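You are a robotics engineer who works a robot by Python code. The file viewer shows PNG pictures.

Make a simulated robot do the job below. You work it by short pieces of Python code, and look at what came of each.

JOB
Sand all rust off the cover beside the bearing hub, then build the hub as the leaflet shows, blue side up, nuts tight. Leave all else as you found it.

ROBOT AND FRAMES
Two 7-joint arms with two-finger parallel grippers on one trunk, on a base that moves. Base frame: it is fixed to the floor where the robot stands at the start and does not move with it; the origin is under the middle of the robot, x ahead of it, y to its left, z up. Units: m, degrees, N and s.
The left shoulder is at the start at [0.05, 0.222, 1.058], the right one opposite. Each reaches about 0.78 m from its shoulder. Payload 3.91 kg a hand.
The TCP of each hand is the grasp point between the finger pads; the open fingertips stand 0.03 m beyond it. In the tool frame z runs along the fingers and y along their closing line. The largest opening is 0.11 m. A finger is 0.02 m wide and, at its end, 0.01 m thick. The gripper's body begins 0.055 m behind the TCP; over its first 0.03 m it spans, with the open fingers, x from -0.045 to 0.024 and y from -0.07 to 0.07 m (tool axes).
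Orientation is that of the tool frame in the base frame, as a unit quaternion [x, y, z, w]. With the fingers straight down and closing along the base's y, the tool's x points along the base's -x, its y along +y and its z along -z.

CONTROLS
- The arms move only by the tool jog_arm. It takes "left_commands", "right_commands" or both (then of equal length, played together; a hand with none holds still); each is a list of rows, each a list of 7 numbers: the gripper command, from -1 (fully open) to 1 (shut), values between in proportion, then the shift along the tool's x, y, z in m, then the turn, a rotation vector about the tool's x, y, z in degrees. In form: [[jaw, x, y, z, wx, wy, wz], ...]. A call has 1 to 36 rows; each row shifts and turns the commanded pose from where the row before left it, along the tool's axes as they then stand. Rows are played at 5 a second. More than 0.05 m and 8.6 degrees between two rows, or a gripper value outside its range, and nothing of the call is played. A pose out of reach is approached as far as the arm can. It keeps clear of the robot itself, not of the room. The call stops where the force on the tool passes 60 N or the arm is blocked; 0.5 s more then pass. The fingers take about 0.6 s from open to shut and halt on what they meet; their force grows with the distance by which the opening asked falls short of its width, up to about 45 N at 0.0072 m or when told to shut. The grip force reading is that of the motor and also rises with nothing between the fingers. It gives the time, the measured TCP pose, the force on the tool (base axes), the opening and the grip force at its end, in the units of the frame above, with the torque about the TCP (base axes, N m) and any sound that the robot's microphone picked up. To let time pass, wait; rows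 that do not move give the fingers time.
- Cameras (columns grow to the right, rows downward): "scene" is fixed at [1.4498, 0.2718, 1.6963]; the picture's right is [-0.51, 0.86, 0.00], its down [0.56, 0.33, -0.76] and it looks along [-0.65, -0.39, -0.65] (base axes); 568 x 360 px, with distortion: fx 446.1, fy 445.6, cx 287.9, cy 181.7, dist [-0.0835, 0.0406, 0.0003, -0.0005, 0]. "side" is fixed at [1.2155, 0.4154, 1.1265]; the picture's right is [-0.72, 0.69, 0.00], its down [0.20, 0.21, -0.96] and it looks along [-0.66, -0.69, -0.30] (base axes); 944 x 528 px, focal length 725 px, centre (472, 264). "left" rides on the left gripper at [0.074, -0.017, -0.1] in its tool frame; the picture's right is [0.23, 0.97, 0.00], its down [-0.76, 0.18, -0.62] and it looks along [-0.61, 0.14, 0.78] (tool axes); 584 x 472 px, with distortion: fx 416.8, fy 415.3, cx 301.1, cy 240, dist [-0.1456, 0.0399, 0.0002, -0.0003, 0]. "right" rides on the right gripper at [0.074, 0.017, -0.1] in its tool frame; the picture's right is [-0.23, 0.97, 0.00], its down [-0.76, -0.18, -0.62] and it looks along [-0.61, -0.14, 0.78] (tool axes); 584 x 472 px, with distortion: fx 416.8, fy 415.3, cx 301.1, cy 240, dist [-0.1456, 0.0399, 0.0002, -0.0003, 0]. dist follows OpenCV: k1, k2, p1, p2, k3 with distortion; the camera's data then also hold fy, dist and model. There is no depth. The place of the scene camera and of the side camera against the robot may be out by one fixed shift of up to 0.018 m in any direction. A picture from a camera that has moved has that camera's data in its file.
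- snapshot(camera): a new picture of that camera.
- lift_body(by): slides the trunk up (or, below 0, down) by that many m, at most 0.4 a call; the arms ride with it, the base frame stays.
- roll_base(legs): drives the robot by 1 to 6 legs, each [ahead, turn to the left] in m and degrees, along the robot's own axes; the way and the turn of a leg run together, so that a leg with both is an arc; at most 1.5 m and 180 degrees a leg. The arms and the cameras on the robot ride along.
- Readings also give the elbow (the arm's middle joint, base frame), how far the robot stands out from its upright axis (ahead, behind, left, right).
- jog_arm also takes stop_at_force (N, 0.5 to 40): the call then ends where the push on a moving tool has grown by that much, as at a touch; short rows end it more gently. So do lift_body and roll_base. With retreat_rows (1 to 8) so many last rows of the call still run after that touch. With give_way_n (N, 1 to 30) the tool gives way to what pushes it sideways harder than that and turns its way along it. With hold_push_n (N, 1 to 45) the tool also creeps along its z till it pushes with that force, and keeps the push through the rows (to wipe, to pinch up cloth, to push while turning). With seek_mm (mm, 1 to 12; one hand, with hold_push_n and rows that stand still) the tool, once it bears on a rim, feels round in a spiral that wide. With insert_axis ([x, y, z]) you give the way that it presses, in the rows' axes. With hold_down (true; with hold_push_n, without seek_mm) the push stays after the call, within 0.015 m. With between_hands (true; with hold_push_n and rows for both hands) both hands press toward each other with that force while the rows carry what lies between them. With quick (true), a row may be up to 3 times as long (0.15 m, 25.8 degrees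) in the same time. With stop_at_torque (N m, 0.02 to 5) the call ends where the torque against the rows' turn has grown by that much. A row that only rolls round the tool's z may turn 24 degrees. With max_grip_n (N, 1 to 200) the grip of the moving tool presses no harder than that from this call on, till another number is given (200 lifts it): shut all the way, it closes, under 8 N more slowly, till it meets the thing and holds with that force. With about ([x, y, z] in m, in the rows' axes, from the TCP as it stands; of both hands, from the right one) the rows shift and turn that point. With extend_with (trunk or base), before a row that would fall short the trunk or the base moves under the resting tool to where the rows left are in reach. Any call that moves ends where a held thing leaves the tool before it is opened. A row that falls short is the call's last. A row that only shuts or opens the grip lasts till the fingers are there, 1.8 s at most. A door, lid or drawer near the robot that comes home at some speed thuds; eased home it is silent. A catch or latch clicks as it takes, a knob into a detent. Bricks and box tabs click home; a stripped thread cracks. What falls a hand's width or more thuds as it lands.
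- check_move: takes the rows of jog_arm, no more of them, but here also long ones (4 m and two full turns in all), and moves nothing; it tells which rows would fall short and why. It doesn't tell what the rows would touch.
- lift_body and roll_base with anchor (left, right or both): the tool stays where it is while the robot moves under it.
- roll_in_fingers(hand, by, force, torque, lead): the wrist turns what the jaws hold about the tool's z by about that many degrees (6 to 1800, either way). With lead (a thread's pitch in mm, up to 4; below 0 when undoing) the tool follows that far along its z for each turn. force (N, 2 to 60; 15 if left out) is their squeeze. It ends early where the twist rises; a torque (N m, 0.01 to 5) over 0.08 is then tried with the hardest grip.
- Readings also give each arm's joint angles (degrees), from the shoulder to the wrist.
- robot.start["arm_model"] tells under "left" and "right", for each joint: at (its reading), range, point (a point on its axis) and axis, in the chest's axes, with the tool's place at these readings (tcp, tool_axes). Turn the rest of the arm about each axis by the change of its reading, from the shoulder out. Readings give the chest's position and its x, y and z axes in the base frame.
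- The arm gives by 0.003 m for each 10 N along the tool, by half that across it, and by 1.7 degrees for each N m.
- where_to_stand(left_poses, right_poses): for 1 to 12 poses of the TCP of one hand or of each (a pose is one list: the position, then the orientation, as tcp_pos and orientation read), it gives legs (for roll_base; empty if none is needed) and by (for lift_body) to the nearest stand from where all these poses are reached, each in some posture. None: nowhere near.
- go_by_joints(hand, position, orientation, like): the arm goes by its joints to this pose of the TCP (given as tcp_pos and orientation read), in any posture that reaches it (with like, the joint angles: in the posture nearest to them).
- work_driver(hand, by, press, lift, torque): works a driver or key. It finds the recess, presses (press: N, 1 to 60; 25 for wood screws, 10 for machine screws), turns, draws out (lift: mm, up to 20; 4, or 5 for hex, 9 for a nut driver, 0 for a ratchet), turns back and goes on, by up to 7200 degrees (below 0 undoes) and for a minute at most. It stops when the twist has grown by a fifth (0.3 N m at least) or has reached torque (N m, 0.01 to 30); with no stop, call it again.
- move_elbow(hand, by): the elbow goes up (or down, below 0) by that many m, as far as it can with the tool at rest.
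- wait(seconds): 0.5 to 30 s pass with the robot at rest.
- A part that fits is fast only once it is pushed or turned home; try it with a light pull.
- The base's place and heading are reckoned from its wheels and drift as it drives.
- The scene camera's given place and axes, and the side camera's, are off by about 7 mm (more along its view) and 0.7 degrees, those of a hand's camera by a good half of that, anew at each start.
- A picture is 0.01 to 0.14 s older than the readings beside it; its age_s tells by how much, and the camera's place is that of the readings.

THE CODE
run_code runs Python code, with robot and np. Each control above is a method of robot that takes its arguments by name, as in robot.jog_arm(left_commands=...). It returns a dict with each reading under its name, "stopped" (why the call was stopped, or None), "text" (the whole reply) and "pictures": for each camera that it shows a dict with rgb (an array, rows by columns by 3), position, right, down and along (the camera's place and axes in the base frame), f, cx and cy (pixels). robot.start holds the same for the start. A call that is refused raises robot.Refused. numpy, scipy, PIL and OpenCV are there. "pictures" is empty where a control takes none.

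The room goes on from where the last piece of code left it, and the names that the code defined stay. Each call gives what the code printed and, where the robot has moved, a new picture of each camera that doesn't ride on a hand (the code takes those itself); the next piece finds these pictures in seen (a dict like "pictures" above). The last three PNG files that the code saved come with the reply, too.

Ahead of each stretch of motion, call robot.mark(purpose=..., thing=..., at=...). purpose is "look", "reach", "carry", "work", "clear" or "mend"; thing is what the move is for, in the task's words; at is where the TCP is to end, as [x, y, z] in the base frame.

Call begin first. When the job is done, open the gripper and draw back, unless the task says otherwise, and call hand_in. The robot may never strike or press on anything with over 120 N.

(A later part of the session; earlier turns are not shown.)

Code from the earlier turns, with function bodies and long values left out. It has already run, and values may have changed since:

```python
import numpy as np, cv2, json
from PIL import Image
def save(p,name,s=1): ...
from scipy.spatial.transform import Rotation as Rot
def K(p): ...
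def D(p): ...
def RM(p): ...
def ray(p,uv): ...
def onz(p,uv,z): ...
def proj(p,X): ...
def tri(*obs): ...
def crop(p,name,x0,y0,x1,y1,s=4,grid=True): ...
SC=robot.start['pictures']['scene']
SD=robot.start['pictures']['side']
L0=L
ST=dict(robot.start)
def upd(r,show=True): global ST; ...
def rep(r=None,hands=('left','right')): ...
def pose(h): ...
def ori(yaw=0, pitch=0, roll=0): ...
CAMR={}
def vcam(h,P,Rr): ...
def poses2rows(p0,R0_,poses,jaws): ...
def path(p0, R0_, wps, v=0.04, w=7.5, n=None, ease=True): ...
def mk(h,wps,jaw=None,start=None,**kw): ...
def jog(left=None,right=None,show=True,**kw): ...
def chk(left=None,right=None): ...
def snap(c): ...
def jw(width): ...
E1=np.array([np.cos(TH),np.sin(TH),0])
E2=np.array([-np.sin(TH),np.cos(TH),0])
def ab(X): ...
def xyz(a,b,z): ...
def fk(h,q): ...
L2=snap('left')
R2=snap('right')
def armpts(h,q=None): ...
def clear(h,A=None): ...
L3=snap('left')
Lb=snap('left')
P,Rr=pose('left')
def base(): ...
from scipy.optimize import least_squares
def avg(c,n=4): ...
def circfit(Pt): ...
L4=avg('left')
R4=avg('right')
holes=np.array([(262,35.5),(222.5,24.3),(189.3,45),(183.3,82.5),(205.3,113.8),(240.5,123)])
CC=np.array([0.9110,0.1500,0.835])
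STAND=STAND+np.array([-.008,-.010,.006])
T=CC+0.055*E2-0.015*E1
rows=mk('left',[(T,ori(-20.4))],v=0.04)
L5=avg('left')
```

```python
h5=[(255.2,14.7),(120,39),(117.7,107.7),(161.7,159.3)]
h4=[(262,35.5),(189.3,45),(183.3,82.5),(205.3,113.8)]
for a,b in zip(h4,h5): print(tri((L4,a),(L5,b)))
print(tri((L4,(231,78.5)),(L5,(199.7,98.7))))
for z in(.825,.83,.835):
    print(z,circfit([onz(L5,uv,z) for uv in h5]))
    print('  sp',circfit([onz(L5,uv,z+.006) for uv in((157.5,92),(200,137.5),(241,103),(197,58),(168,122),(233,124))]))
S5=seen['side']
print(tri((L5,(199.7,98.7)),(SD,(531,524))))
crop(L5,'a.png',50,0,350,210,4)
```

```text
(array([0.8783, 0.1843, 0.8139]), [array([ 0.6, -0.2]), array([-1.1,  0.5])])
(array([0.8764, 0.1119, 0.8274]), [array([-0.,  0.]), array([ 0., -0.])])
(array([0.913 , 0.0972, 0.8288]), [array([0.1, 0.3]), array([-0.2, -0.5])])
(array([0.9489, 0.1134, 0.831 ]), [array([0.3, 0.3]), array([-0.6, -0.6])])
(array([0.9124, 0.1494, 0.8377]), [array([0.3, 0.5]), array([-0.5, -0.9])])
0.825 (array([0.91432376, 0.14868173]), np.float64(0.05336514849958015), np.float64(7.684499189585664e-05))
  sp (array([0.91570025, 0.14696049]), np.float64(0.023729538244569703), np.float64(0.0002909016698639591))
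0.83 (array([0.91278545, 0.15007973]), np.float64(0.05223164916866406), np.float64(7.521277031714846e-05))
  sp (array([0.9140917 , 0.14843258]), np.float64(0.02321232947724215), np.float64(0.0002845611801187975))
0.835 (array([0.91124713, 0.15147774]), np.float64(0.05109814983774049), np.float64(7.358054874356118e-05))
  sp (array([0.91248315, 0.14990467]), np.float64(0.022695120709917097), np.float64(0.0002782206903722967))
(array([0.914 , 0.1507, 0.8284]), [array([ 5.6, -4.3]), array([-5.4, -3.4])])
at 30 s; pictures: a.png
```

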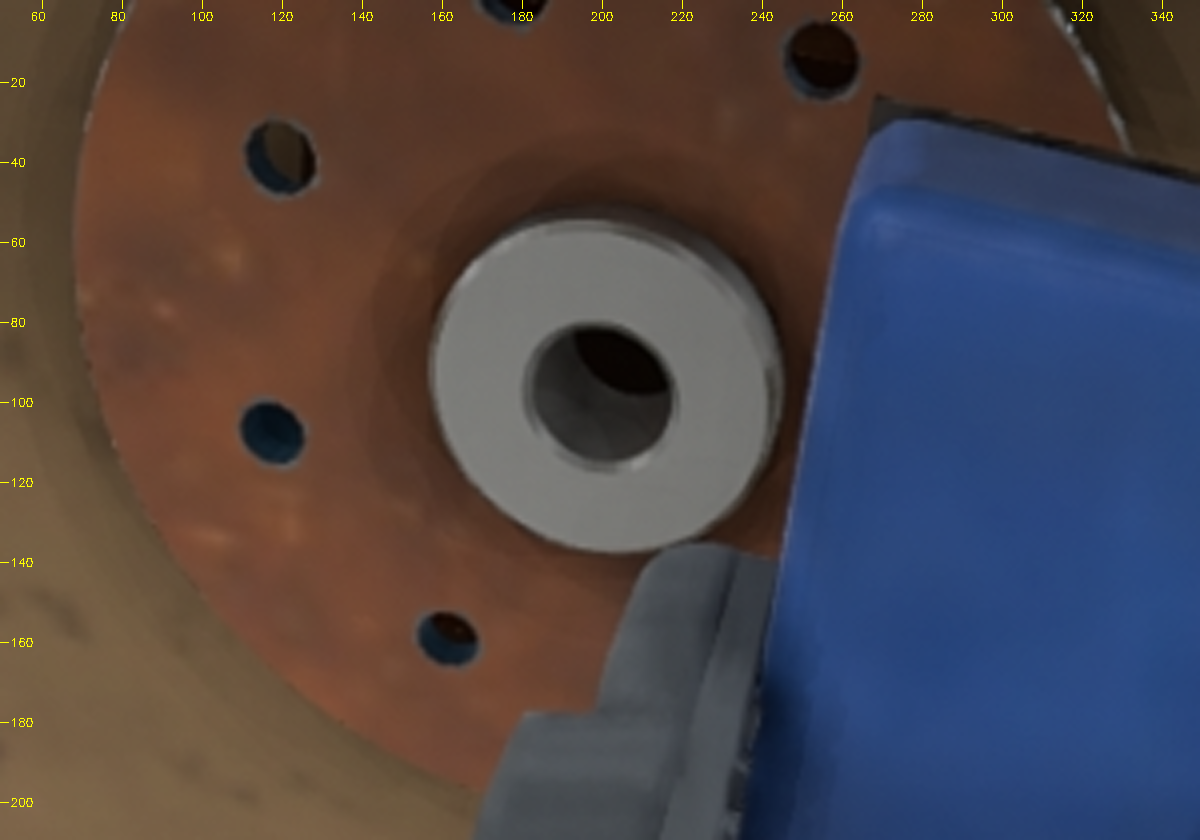

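```python
CC=np.array([0.9125,0.1502,0.833])
T=CC+0.047*E2; T[2]=0.882
jog(left=mk('left',[(T,ori(-20.4))],v=0.03)); print(clear('left'),[ab(x) for x in armpts('left')[[1,3,5]]])
robot.mark(purpose='work',thing='sand the rust off the cover',at=(CC+0.047*E2+[0,0,.04]).round(3).tolist())
r=jog(left=[[1,0,0,0.003,0,0,0]]*6,stop_at_force=4); print(r['text'])
L6=avg('left'); save(L6,'a.png',2)
```

```text
t 31.3 stopped: None
  left [0.9298, 0.1947, 0.8804] [0.177, 0.984, 0.0, 0.001] F [-0.2, 0.2, -0.4] T [-0.03, 0.04, -0.03] w 0.0388 g 44.8 J [73.2, 28.4, -92.3, 70.5, -101.0, 75.4, -138.2] elb [0.7821, 0.4341, 1.1472]
  extra {"left joints allow a turn about the tool's z of": [30.0, -330.0]}
[0.201, 0.137, 0.194] [array([0.3279, 0.5452, 1.2262]), array([0.5829, 0.6783, 1.147 ]), array([0.8033, 0.5079, 1.0712])]
t 33.0 stopped: stopped in row 6 (left hand): the force on the tool changed by as much as was asked; the commanded pose now lies on the row's line, as far along as the tool got
  left [0.9296, 0.1958, 0.8687] [0.177, 0.984, 0.0, 0.001] F [0.7, 0.7, 0.3] T [-0.05, -0.01, 0.0] w 0.0388 g 44.8 J [72.1, 27.9, -92.6, 69.0, -101.4, 74.1, -138.9] elb [0.7788, 0.4294, 1.1416]
  extra {"left joints allow a turn about the tool's z of": [30.0, -320.0], 'stopped in row 6 (left hand)': "the force on the tool changed by as much as was asked; the commanded pose now lies on the row's line, as far along as the tool got"}
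time: 33.0
left_tcp_pos: [0.9296, 0.1958, 0.8687]
left_orientation: [0.177, 0.984, 0.0, 0.001]
left_contact_force: [0.7, 0.7, 0.3]
left_ft_torque: [-0.05, -0.01, 0.0]
left_gripper_width: 0.0388
left_grasp_force: 44.8
left_joint angles: [72.1, 27.9, -92.6, 69.0, -101.4, 74.1, -138.9]
left_elbow: [0.7788, 0.4294, 1.1416]
right_tcp_pos: [0.5233, -0.2403, 1.1896]
right_orientation: [0.16, 0.987, 0.001, 0.0]
right_contact_force: [0.1, -0.9, 0.8]
right_ft_torque: [0.01, -0.01, -0.02]
right_gripper_width: 0.1102
right_grasp_force: 0.2
right_joint angles: [21.7, 127.2, -9.8, 123.5, 127.1, -83.6, 20.8]
right_elbow: [0.2391, -0.2376, 1.3972]
left joints allow a turn about the tool's z of: [30.0, -320.0]
trunk travel left (down, up): [-0.468, 0.014]
robot x, y, heading: [0.3787, 0.2019, -18.3]
stands out: [0.572, 0.293, 0.408, 0.534]
chest position: [0.3798, 0.2016, 1.2262]
chest axes: [[0.949, -0.3152, 0.0], [0.3152, 0.949, 0.0], [-0.0001, 0.0, 1.0]]
stopped in row 6 (left hand): the force on the tool changed by as much as was asked; the commanded pose now lies on the row's line, as far along as the tool got
at 33 s; pictures: scene, side, a.png
```

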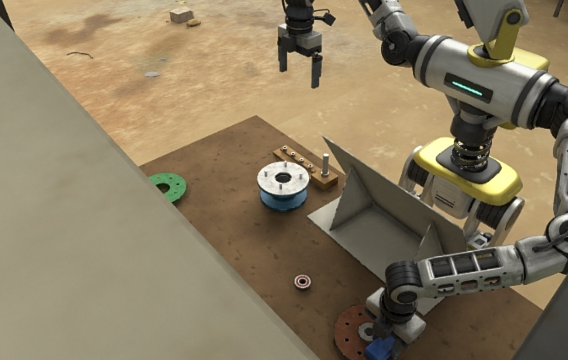

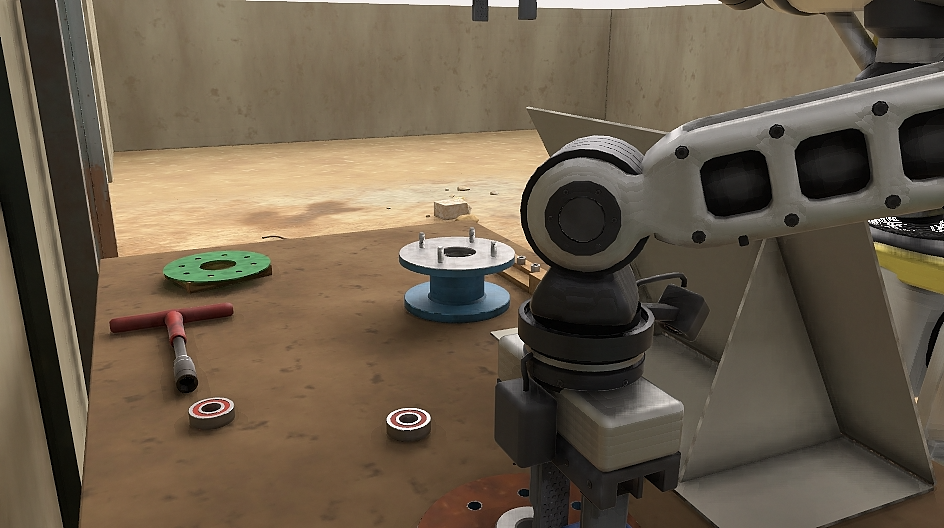

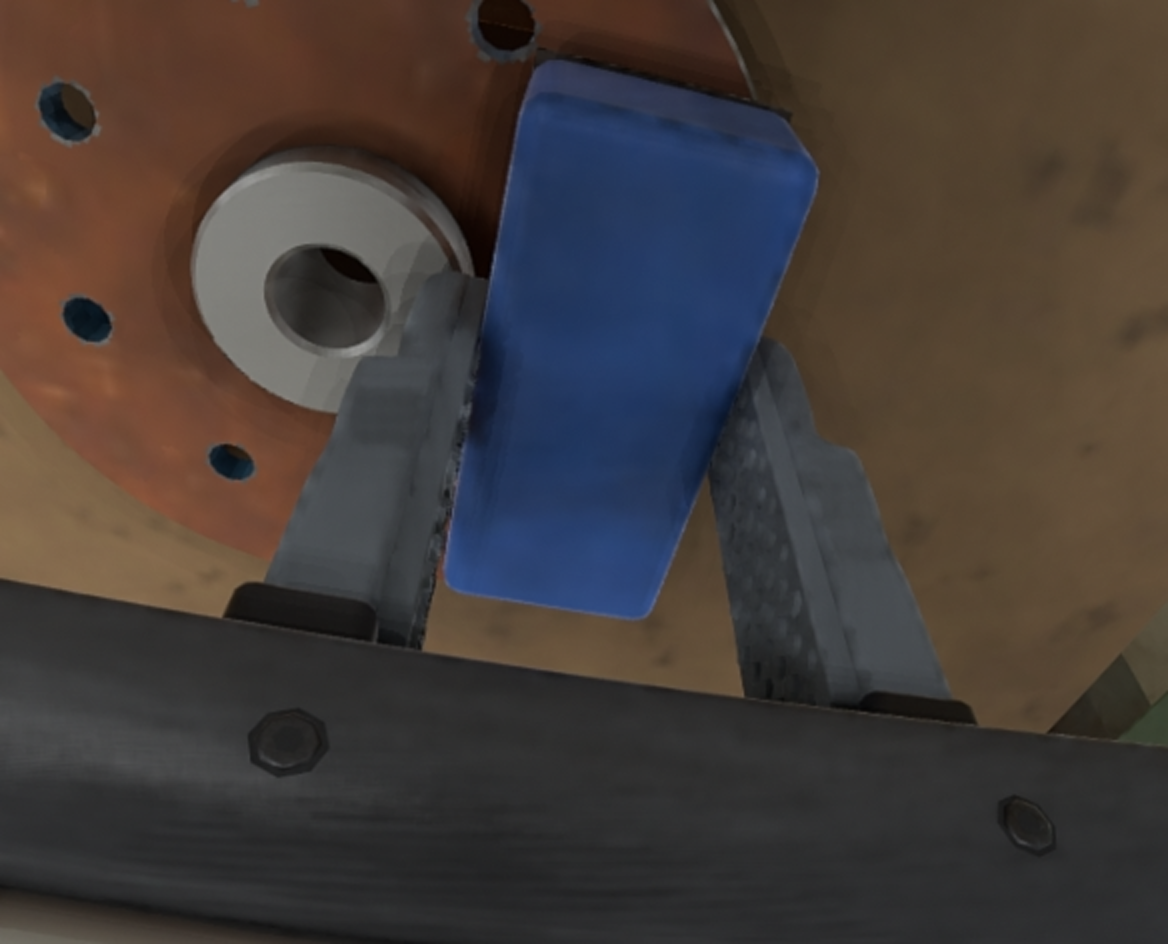

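```python
P,Rr=pose('left'); zf=P[2]-0.04
c,r_,e=circfit([onz(L6,uv,zf) for uv in((252,12),(34,56),(44,160),(116,231))]); print(c,r_,e,Rr.inv().apply([*c,zf]-P))
for dz in(.004,.006): print(circfit([onz(L6,uv,zf+dz) for uv in((96,132),(110,175),(160,205),(150,76),(116,90))]))
rows=[[1,0,0,0,0,0,0]]*3+[[1,s,0,0,0,0,0] for s in [-.015,-.015,.015,.03,.015,-.015,-.03,-.015,.015,.03,.015,-.015,-.03,-.015,.015,.03,.015]]
r=jog(left=rows,hold_push_n=10)
L7=avg('left'); save(L7,'a.png',2)
```

```text
[0.91403244 0.1482937 ] 0.05408310628625517 6.875254795324359e-05 [-0.00188457 -0.04996757  0.03998609]
(array([0.91550999, 0.1468974 ]), np.float64(0.0262669649935876), np.float64(0.00048686418872476156))
(array([0.91463493, 0.14773138]), np.float64(0.025882664115859672), np.float64(0.0004797410842545882))
t 37.5 stopped: None
  left [0.9042, 0.2049, 0.869] [0.176, 0.984, -0.002, 0.002] F [4.3, -0.6, 8.8] T [0.0, 0.14, 0.04] w 0.0388 g 45.1 J [71.6, 32.4, -93.4, 78.5, -103.2, 73.7, -133.4] elb [0.7779, 0.4525, 1.1414]
  extra {"left joints allow a turn about the tool's z of": [40.0, -330.0]}
at 37 s; pictures: scene, side, a.png
```

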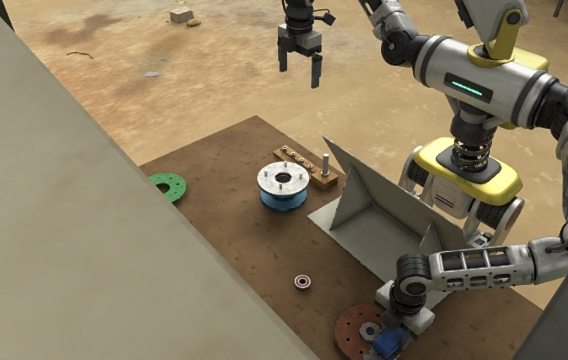

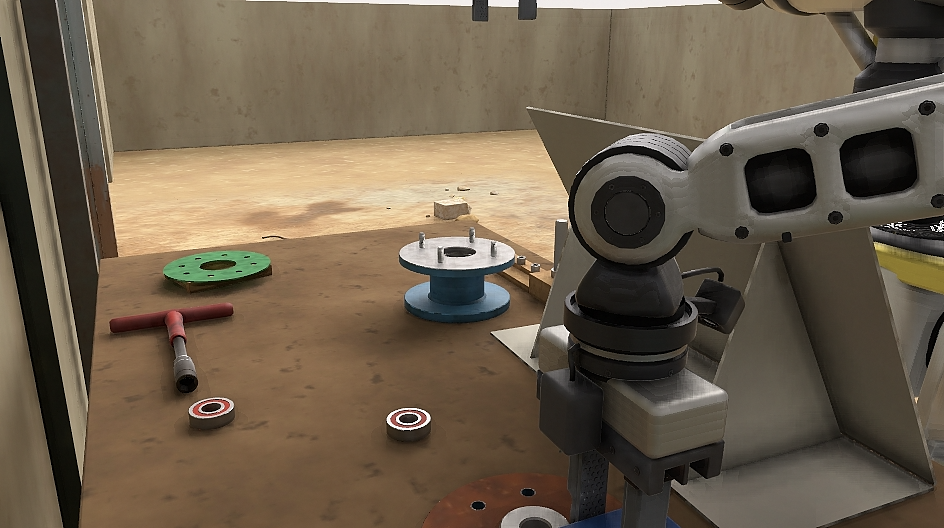

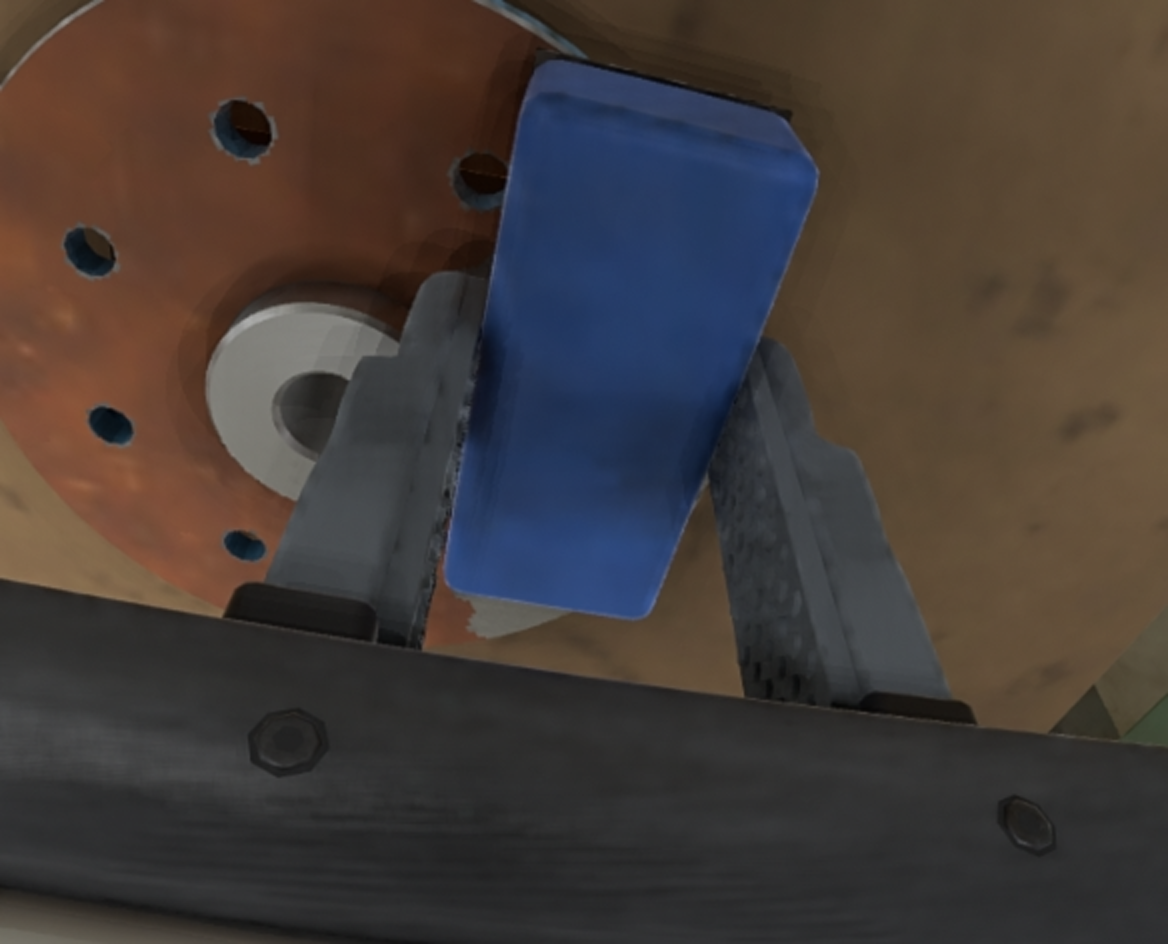

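```python
def tile(items,name,s=10,hw=14):
    ims=[]
    for p,(u,v) in items:
        x0,y0=int(u)-hw,int(v)-hw
        im=cv2.copyMakeBorder(np.asarray(p['rgb']).astype(np.uint8),50,50,50,50,cv2.BORDER_CONSTANT)[y0+50:y0+50+2*hw,x0+50:x0+50+2*hw]
        im=cv2.resize(im,None,fx=s,fy=s,interpolation=cv2.INTER_CUBIC).astype(float)
        im=np.clip((im-im.min())/(im.max()-im.min()+1e-6),0,1)**.7*255; im=im.astype(np.uint8).copy()
        X,Y=int((u-x0+.5)*s),int((v-y0+.5)*s); cv2.circle(im,(X,Y),2,(255,0,0),-1); cv2.putText(im,f'{u:.1f},{v:.1f}',(3,14),0,.45,(255,255,0),1)
        ims.append(im)
    while len(ims)%5: ims.append(ims[0]*0)
    Image.fromarray(np.vstack([np.hstack(ims[i:i+5]) for i in range(0,len(ims),5)])).save(name)
tile([(L0,(133.5,119)),(L0,(133.5,170)),(L0,(463.5,187.5)),(L0,(440.5,230)),(L3,(188,129)),(L3,(417.5,177.5)),(L3,(396.5,221)),(L2,(133.5,119)),(L2,(133.5,170)),(L2,(463.5,187.5)),(L2,(440.5,230)),
(R2,(153.5,179)),(R2,(174,219.5)),(R2,(464.5,114)),(R2,(465,164))],'a.png')
```

```text
at 37 s; pictures: a.png
```

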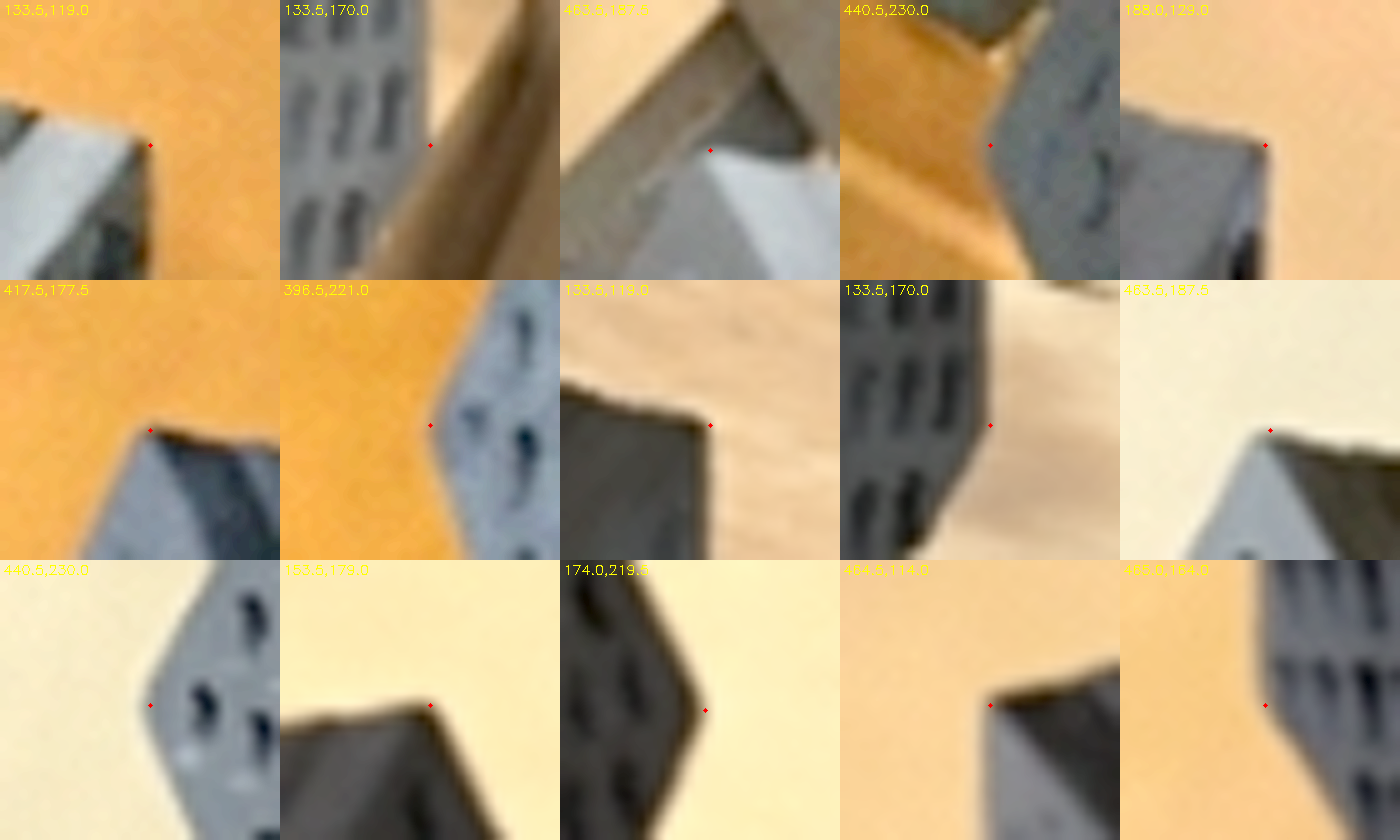

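```python
NOM={'left':(np.array([0.074,-0.017,-0.1]),CAMR['left'][1]),'right':(np.array([0.074,0.017,-0.1]),CAMR['right'][1])}
def toolcam(h,x):
    t,M=NOM[h]; M=M@Rot.from_rotvec(x[3:6]).as_matrix()
    return dict(position=t+x[:3],right=M[:,0],down=M[:,1],along=M[:,2],f=416.8,fy=415.3,cx=301.1,cy=240.,dist=L0['dist'])
FOBS={'left':[((1,-.05505),(133.5,119)),((-1,-.05505),(133.5,170)),((1,.05505),(463.2,187.8)),((-1,.05505),(440.2,230)),((1,-.0375),(188,129)),((1,.0375),(417.4,177.3)),((-1,.0375),(396.3,221))],
 'right':[((1,-.0551),(153.5,178.7)),((-1,-.0551),(174,219.5)),((1,.0551),(464.3,113.5)),((-1,.0551),(464.5,164.5))]}
for h in FOBS:
    print(h,[ (proj(toolcam(h,np.zeros(6)),[s*.01,y,.03])[0]-uv).round(1).tolist() for (s,y),uv in FOBS[h]])
    for free in(0,1):
        def res(x):
            c=toolcam(h,x); hw=.01+free*x[6]
            return np.r_[np.concatenate([(proj(c,[s*hw,y,.03])[0]-uv)/.4 for (s,y),uv in FOBS[h]]),x[:3]/.005,x[3:6]/.008,x[6]/.002]
        s=least_squares(res,np.zeros(7),x_scale=.001); print(free,(s.x[:3]*1000).round(1),np.degrees(s.x[3:6]).round(2),s.x[6],(s.fun[:-7]*.4).round(1))
```

```text
left [[14.1, 5.3], [13.2, 5.0], [-10.8, -0.3], [-9.4, -0.6], [11.1, 5.0], [-8.7, 0.3], [-6.7, 0.2]]
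0 [-1.5  2.5 12.2] [-2.1  -0.69 -0.42] 0.0 [-0.5 -1.1  0.5  1.9  0.8 -0.8 -0.7  0.9  0.9 -0.6 -0.4 -1.1 -0.8  1. ]
1 [-5.5  2.2 10.3] [-0.37 -0.22 -0.21] -0.0006397070639901269 [-0.5 -0.4 -0.2  0.2  0.1  0.2  0.5  0.   0.9  0.2 -1.  -0.2  0.1  0. ]
right [[-3.0, 9.3], [-1.8, 10.3], [-8.9, 10.5], [-8.1, 10.1]]
0 [-1.9 -2.8  1.2] [-0.78  0.14 -0.13] 0.0 [-0.5 -1.   0.8  1.1 -0.1 -0.4 -0.2  0.5]
1 [-3.7 -2.3  0.5] [-0.12 -0.16 -0.26] -0.0004023964843376214 [-0.2 -0.3  0.2  0.4 -0.1  0.4  0.1 -0.4]
at 37 s; pictures: none, as the robot has not moved
```

```python
CAL={'left':np.r_[np.array([-5.0,2.2,10.5])/1000,np.radians([-.5,-.25,-.2])],'right':np.r_[np.array([-3.5,-2.3,.6])/1000,np.radians([-.2,-.15,-.25])]}
def toolof(p,h):
    t,M=NOM[h]; Rt=RM(p)@M.T; return np.array(p['position'])-Rt@t,Rt
def fix(p,h,x=None):
    P,Rt=toolof(p,h); c=toolcam(h,CAL[h] if x is None else x); q=dict(p)
    q['position']=P+Rt@c['position']
    for k in('right','down','along'): q[k]=Rt@c[k]
    return q
tc=toolcam('left',CAL['left'])
def ontool(c,uv,z): return onz(c,uv,z)
print('sole',[onz(tc,uv,.04).round(4) for uv in((269,23.5),(396,56))])
print('top',[onz(tc,uv,.013).round(4) for uv in((221,294),(325,311))])
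zf=.8287
for p,hs in((L4,holes),(L5,h5),(L6,((252,12),(34,56),(44,160),(116,231))),(L7,((121.7,65),(45.3,125.5),(55,212.5),(122,272.5),(241,90)))):
    print(circfit([onz(fix(p,'left'),uv,zf) for uv in hs]))
def ortho(p,c,z,name=None,half=.09,res=.00025):
    g=np.arange(-half,half,res); A,B=np.meshgrid(-g,-g,indexing='ij')
    X=np.array([c[0],c[1],0])+A.reshape(-1,1)*E1+B.reshape(-1,1)*E2; X[:,2]=z
    uv=proj(p,X).reshape(len(g),len(g),2).astype(np.float32)
    im=cv2.remap(np.asarray(p['rgb']).astype(np.uint8),uv[...,0],uv[...,1],cv2.INTER_CUBIC)
    if name: Image.fromarray(im).save(name)
    return im
save(np.hstack([ortho(fix(p,'left'),CC,zf) for p in(L6,L7)]),'a.png')
```

```text
sole [array([ 0.0433, -0.0192,  0.04  ]), array([0.0431, 0.0198, 0.04  ])]
top [array([-0.0429, -0.019 ,  0.013 ]), array([-0.043 ,  0.0195,  0.013 ])]
(array([0.91884641, 0.14849226]), np.float64(0.05073182667061933), np.float64(0.00017797922904783103))
(array([0.91775707, 0.15130963]), np.float64(0.05059328637942765), np.float64(8.977022296298431e-05))
(array([0.91689297, 0.15167754]), np.float64(0.05066203025982763), np.float64(9.036925649708039e-05))
(array([0.91287043, 0.15481575]), np.float64(0.05046806199546201), np.float64(0.00024051886730422356))
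at 37 s; pictures: a.png
```

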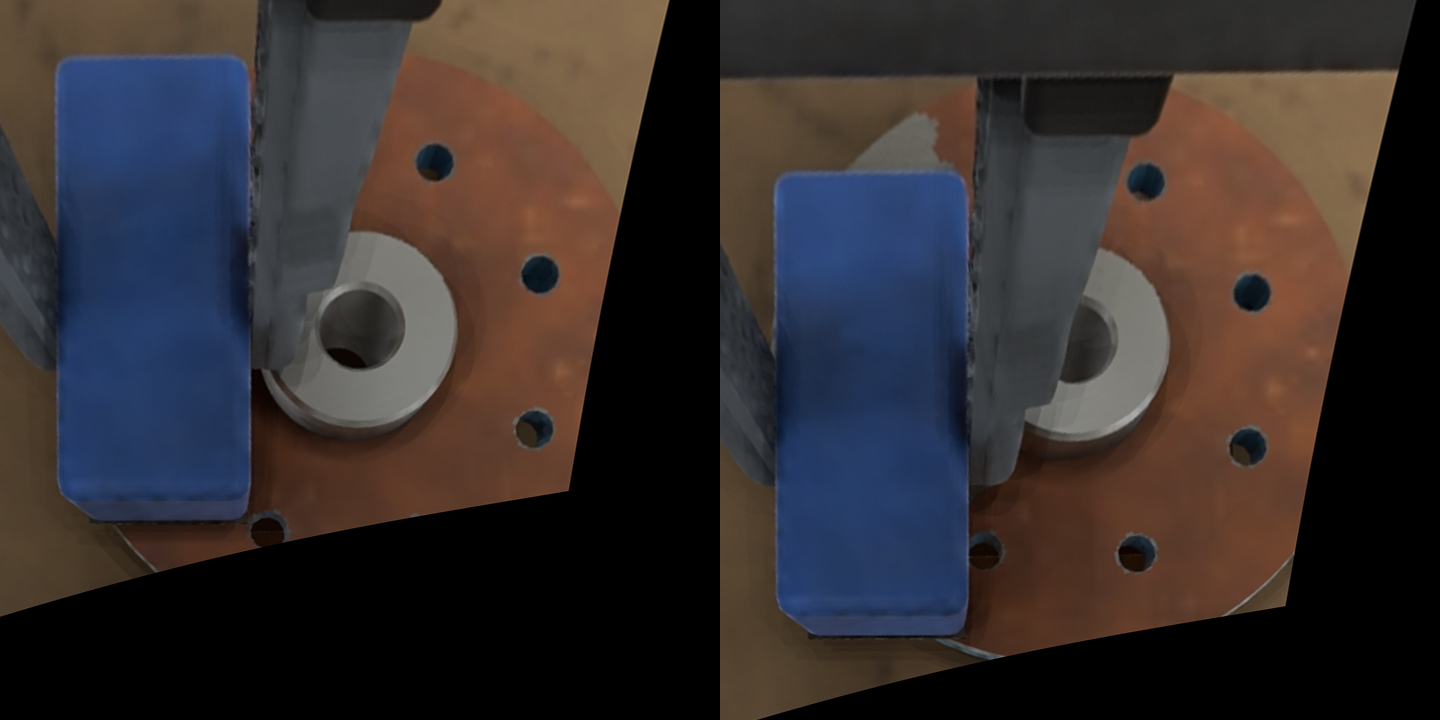

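```python
def sandrows(C,phi0,phi1,r0,r1,n,amp=.028,yawoff=-90,first=1,endzero=True):
    P,Rr=pose('left'); z=P[2]; ps=[]
    for k in range(1,n+1):
        ph=phi0+(phi1-phi0)*k/n; rr=r0+(r1-r0)*k/n
        u=np.cos(np.radians(ph))*E1+np.sin(np.radians(ph))*E2; t=np.cross([0,0,1],u)
        s=first*amp*np.sin(np.pi*k/2)
        X=np.array([C[0],C[1],z])+rr*u+s*t
        ps.append((X,ori(-20.4+ph+yawoff)))
    return poses2rows(P,Rr,ps,[1]*n)
CC=np.array([0.915,0.153,0.8287])
rows=sandrows(CC,90,210,.0445,.0445,36,first=-1)
print(np.round(rows[:3],3))
r=jog(left=rows,hold_push_n=11); print(clear('left'))
L8=avg('left'); save(L8,'a.png',2); ortho(fix(L8,'left'),CC,zf,'b.png')
```

```text
[[ 1.000e+00 -5.400e-02  1.000e-03  0.000e+00 -1.930e-01  2.610e-01
  -3.215e+00]
 [ 1.000e+00  3.100e-02 -0.000e+00  0.000e+00  0.000e+00  0.000e+00
  -3.333e+00]
 [ 1.000e+00  3.100e-02 -2.000e-03  0.000e+00  0.000e+00  0.000e+00
  -3.333e+00]]
Traceback (most recent call last):
  File "code23", line 14, in <module>
    r=jog(left=rows,hold_push_n=11); print(clear('left'))
  File "code4", line 65, in jog
    r=robot.jog_arm(**a,**kw)
Refused: row 1 steps farther than a row can; nothing moved
at 37 s; pictures: scene, side
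```

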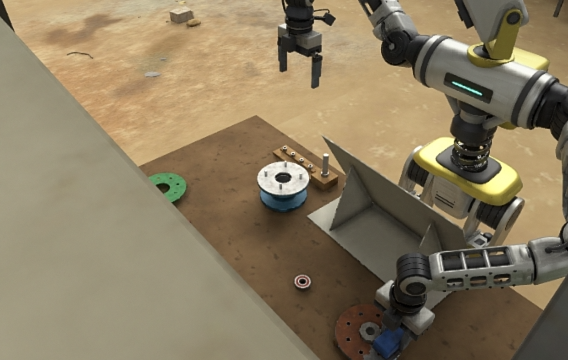

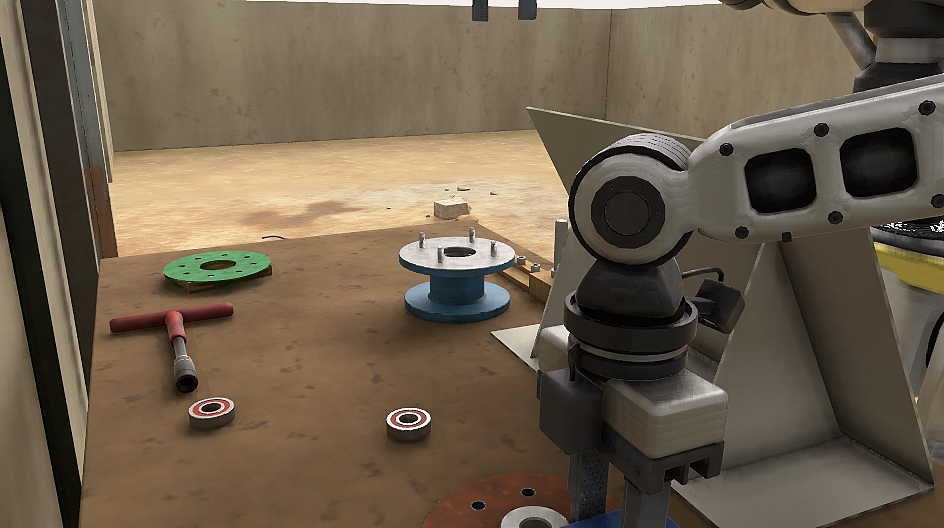

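```python
def sandrows(C,phi0,phi1,r0,r1,n,amp=.028,yawoff=-90,first=1):
    P,Rr=pose('left'); z=P[2]; ps=[]; Rr=ori(-20.4+phi0+yawoff)
    for k in range(1,n+1):
        ph=phi0+(phi1-phi0)*k/n; rr=r0+(r1-r0)*k/n
        u=np.cos(np.radians(ph))*E1+np.sin(np.radians(ph))*E2; t=np.cross([0,0,1],u)
        s=first*amp*np.sin(np.pi*k/2)
        X=np.array([C[0],C[1],z])+rr*u+s*t
        ps.append((X,ori(-20.4+ph+yawoff)))
    return poses2rows(P,Rr,ps,[1]*n)
rows=sandrows(CC,90,210,.0445,.0445,36,first=1)
r=jog(left=rows,hold_push_n=11); print(clear('left'))
L8=avg('left'); save(L8,'a.png',2); ortho(fix(L8,'left'),CC,zf,'b.png')
```

```text
t 45.1 stopped: None
  left [0.8685, 0.1502, 0.8691] [0.763, -0.646, -0.001, -0.003] F [-1.3, 4.5, 8.9] T [0.16, 0.15, 0.04] w 0.0388 g 45.0 J [65.3, 24.4, -84.5, 78.8, -111.3, 81.2, -7.1] elb [0.7726, 0.4163, 1.1125]
  extra {"left joints allow a turn about the tool's z of": [160.0, -200.0]}
[0.171, 0.084, 0.154]
at 45 s; pictures: scene, side, a.png, b.png
```

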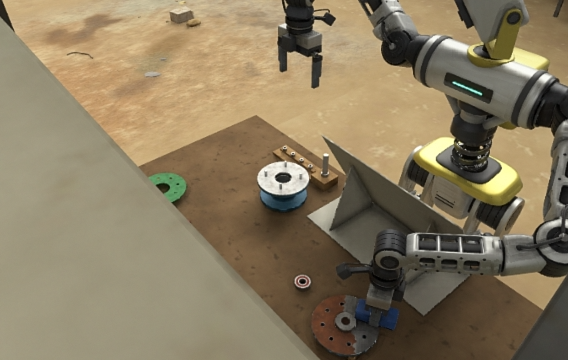

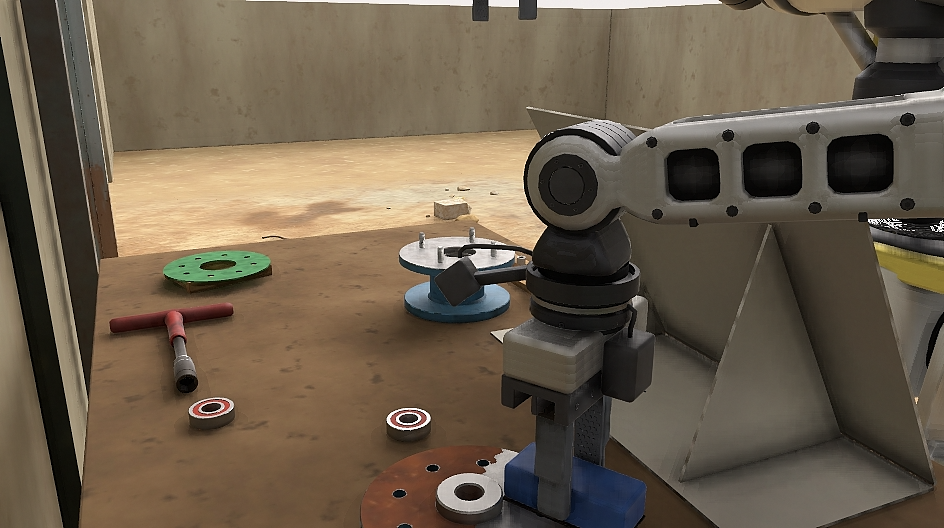

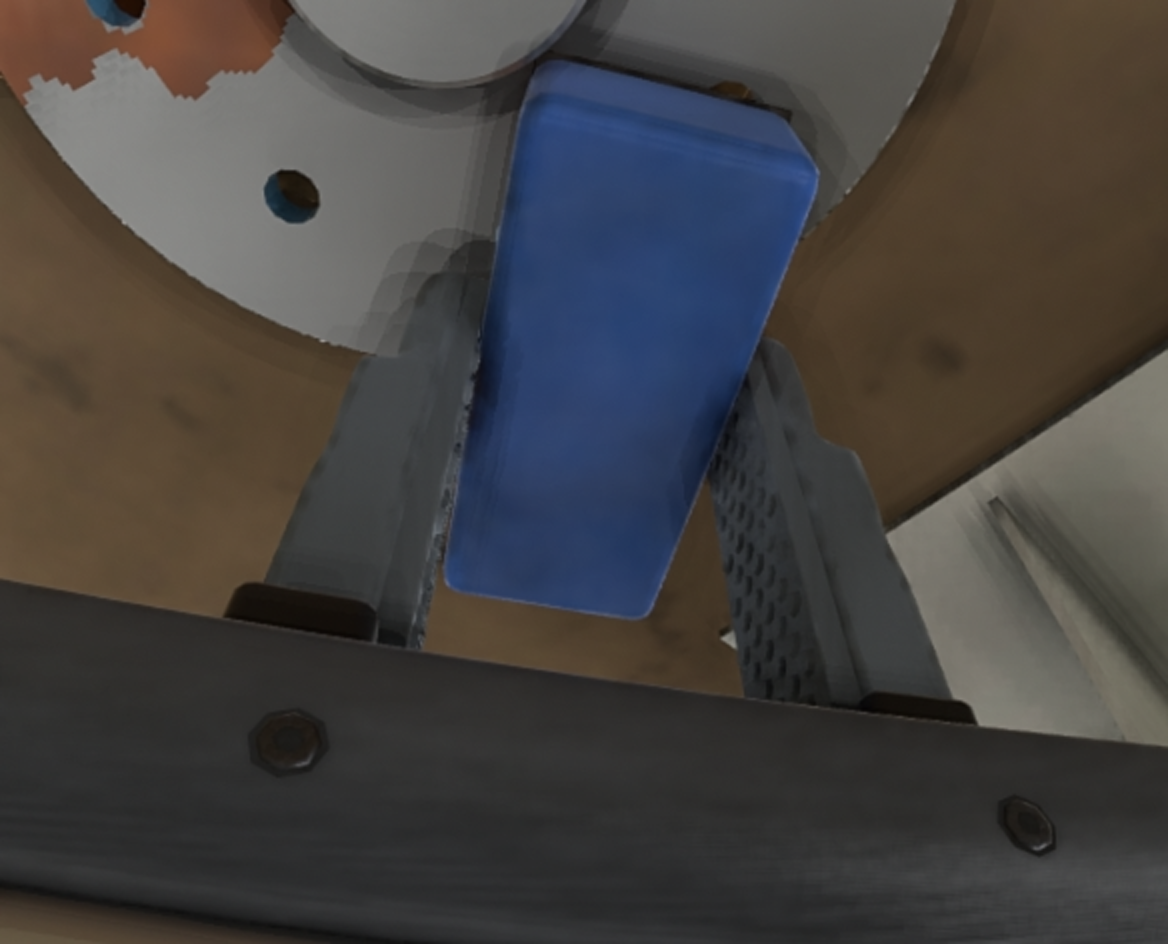

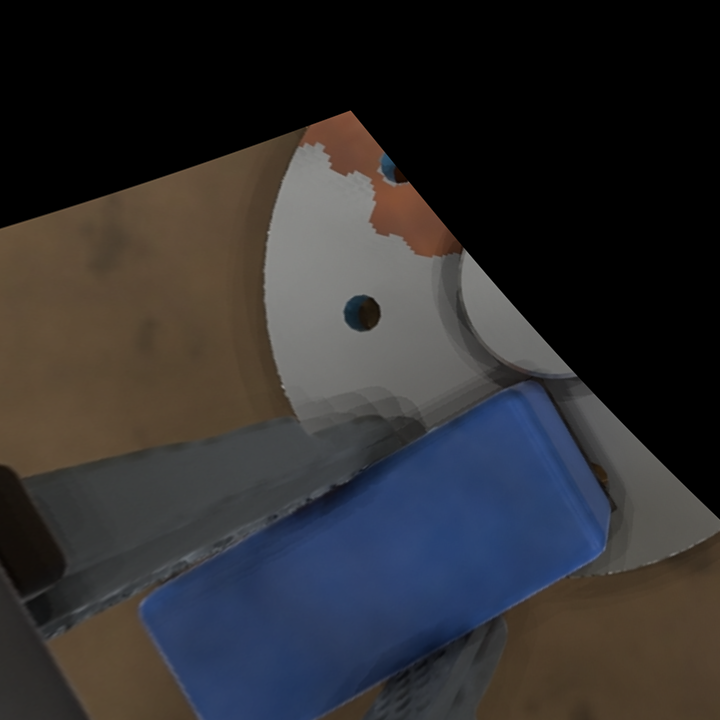

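```python
S8=avg('side');C8=avg('scene')
crop(C8,'a.png',290,265,430,360,9); crop(S8,'b.png',340,420,680,528,4)
f=fix(L8,'left')
print(circfit([onz(f,uv,zf) for uv in((12,52),(62,110),(165,170),(427,96),(457,50),(476,5))]))
print(onz(f,(146,98),zf))
print(ab(CC))
```

```text
(array([0.91525139, 0.09951227]), np.float64(0.07367688479417984), np.float64(0.00048714823082597614))
[0.92573148 0.14841276 0.8287    ]
[0.8043 0.4623 0.8287]
at 45 s; pictures: a.png, b.png
```

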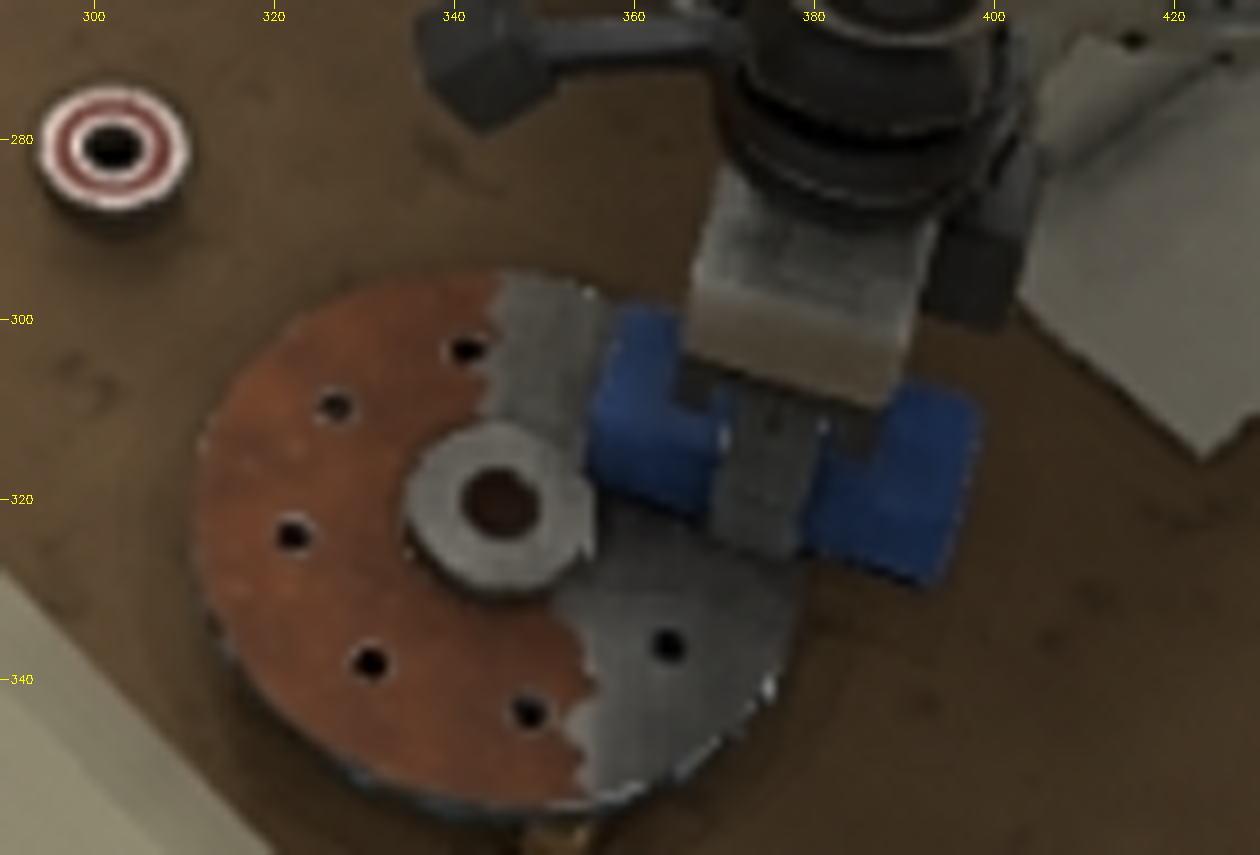

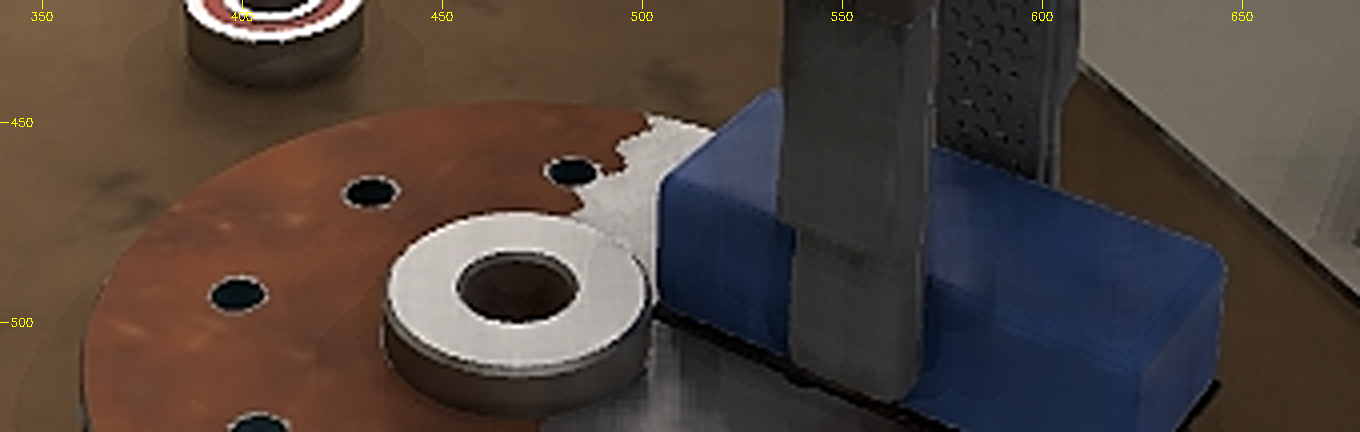

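```python
robot.mark(purpose='mend',thing='slide the cover back to the middle of its rails',at=[0.915,0.108,0.872])
jog(left=[[1,0,0,-.012,0,0,0],[1,0,0,-.012,0,0,0]])
r=upd(robot.move_elbow(hand='left',by=0.13)); print(clear('left'),[ab(x) for x in armpts('left')[[1,3,5]]])
L9=avg('left'); save(L9,'a.png',2)
rows=mk('left',[([0.915,0.047,0.892],ori(0))])
c=chk(left=rows); print({k:v for k,v in c.items() if k!='pictures'})
```

```text
t 45.9 stopped: None
  left [0.8682, 0.1479, 0.8864] [0.763, -0.646, 0.0, 0.0] F [-0.4, 0.0, -1.4] T [0.03, 0.0, 0.01] w 0.0388 g 45.1 J [66.8, 25.1, -83.7, 81.1, -110.3, 83.1, -5.9] elb [0.7744, 0.4171, 1.1166]
  extra {"left joints allow a turn about the tool's z of": [160.0, -200.0]}
t 47.6 stopped: None
  left [0.8682, 0.1476, 0.8862] [0.763, -0.646, 0.0, 0.0] F [0.2, 0.2, -1.0] T [0.01, -0.02, -0.04] w 0.0388 g 44.7 J [95.4, 16.8, -129.1, 80.9, -77.0, 54.2, -4.0] elb [0.7938, 0.3723, 1.2449]
  right [0.5236, -0.2416, 1.1869] [0.16, 0.987, 0.001, 0.0] F [-0.5, 0.3, -0.5] T [0.01, -0.01, 0.02] w 0.1102 g 0.0 J [21.7, 127.2, -10.0, 123.6, 127.0, -83.5, 20.9] elb [0.2371, -0.237, 1.399]
[0.219, 0.126, 0.152] [array([0.3267, 0.5445, 1.228 ]), array([0.6133, 0.6259, 1.2426]), array([0.7616, 0.4409, 1.0778])]
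every row is in reach
{'stopped': None, 'text': 'every row is in reach', 'every row is in reach': ''}
at 48 s; pictures: scene, side, a.png
```

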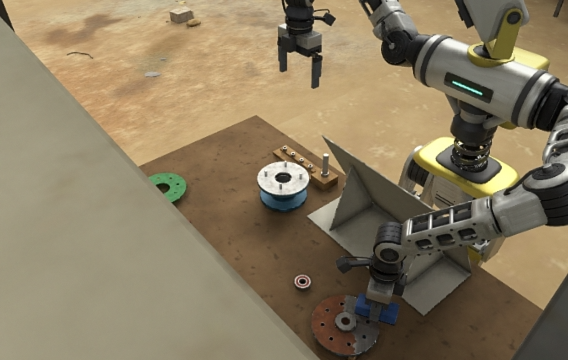

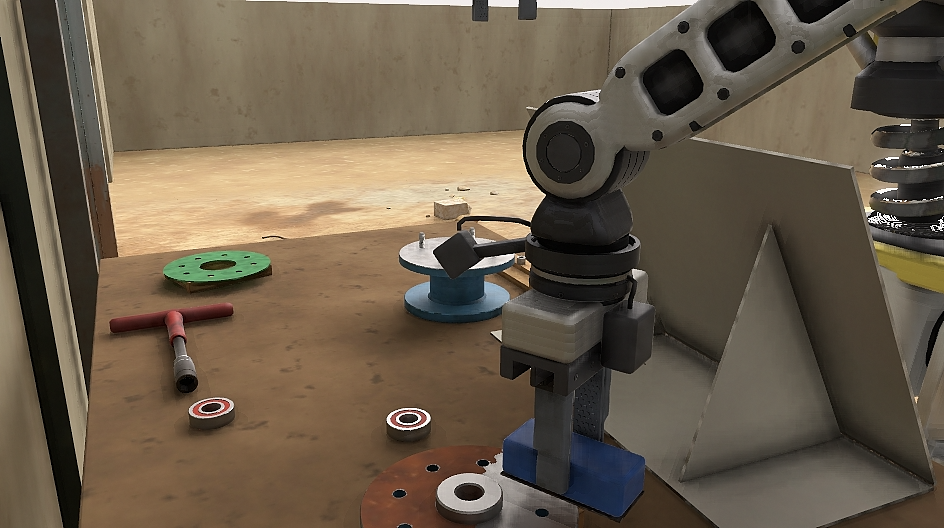

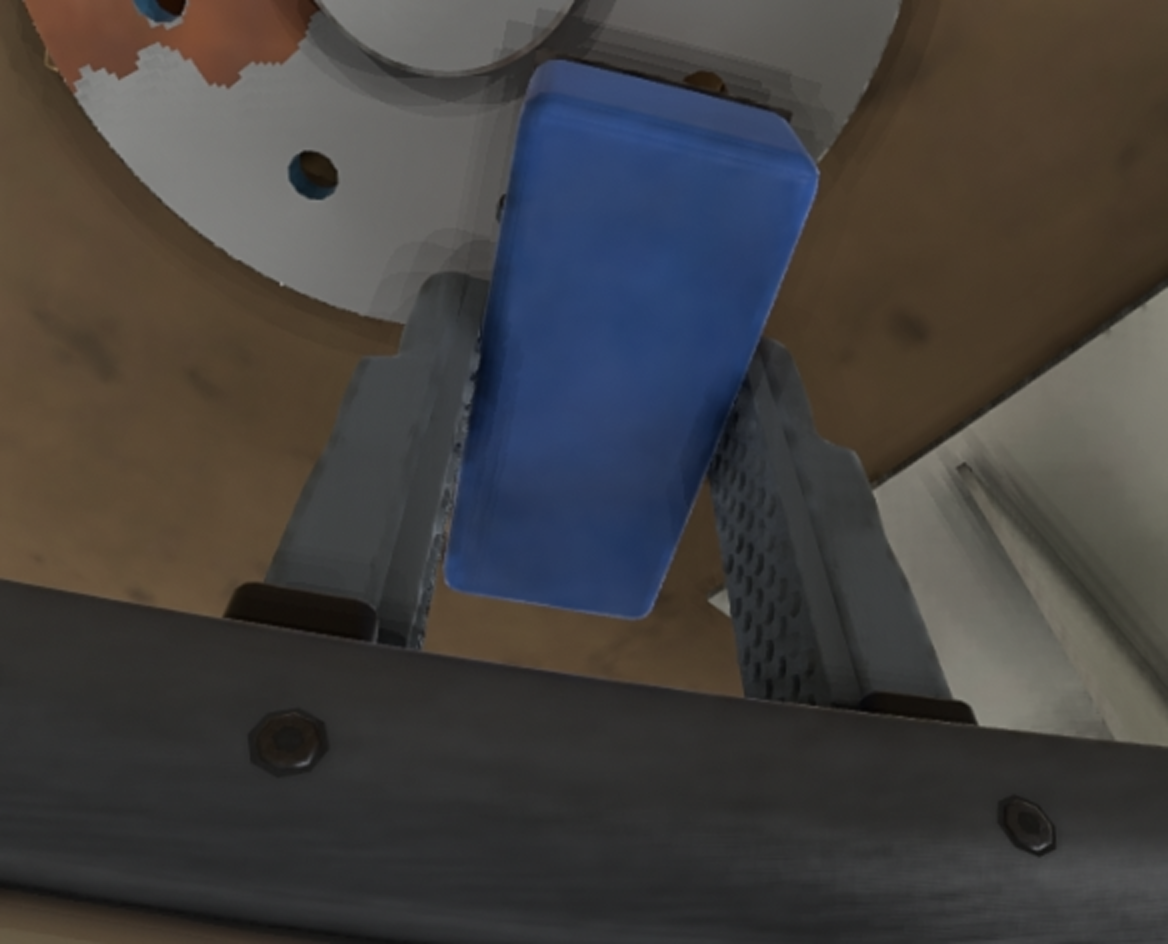

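```python
DR=np.array([0.9169-0.9188,0.1517-0.1593,0])
print('L4 bit',onz(fix(L4,'left'),(289,22),.818),'orig scene bit',onz(SC,(333,340),.80)+DR)
print('L9 bit',onz(fix(L9,'left'),(23,31),.818),'scene now',onz(C8,(352,357),.815)+DR)
C9=avg('scene',8);S9=avg('side')
im=C9['rgb'].astype(float); im=np.clip((im/255)**.6*300-30,0,255).astype(np.uint8)
crop(im,'a.png',295,280,425,360,9)
im=SC['rgb'].astype(float); im=np.clip((im/255)**.6*300-30,0,255).astype(np.uint8)
crop(im,'b.png',295,280,425,360,9)
def bright(im): return np.clip((im.astype(float)/255)**.6*300-30,0,255).astype(np.uint8)
save(bright(np.hstack([ortho(fix(p,'left'),CC,.818,half=.14,res=.0004) for p in(L4,L9)])),'c.png')
```

```text
L4 bit [0.87476657 0.2104688  0.818     ] orig scene bit [0.95729632 0.08811719 0.8       ]
L9 bit [0.98090425 0.14715656 0.818     ] scene now [0.98085486 0.14343118 0.815     ]
at 48 s; pictures: a.png, b.png, c.png
```

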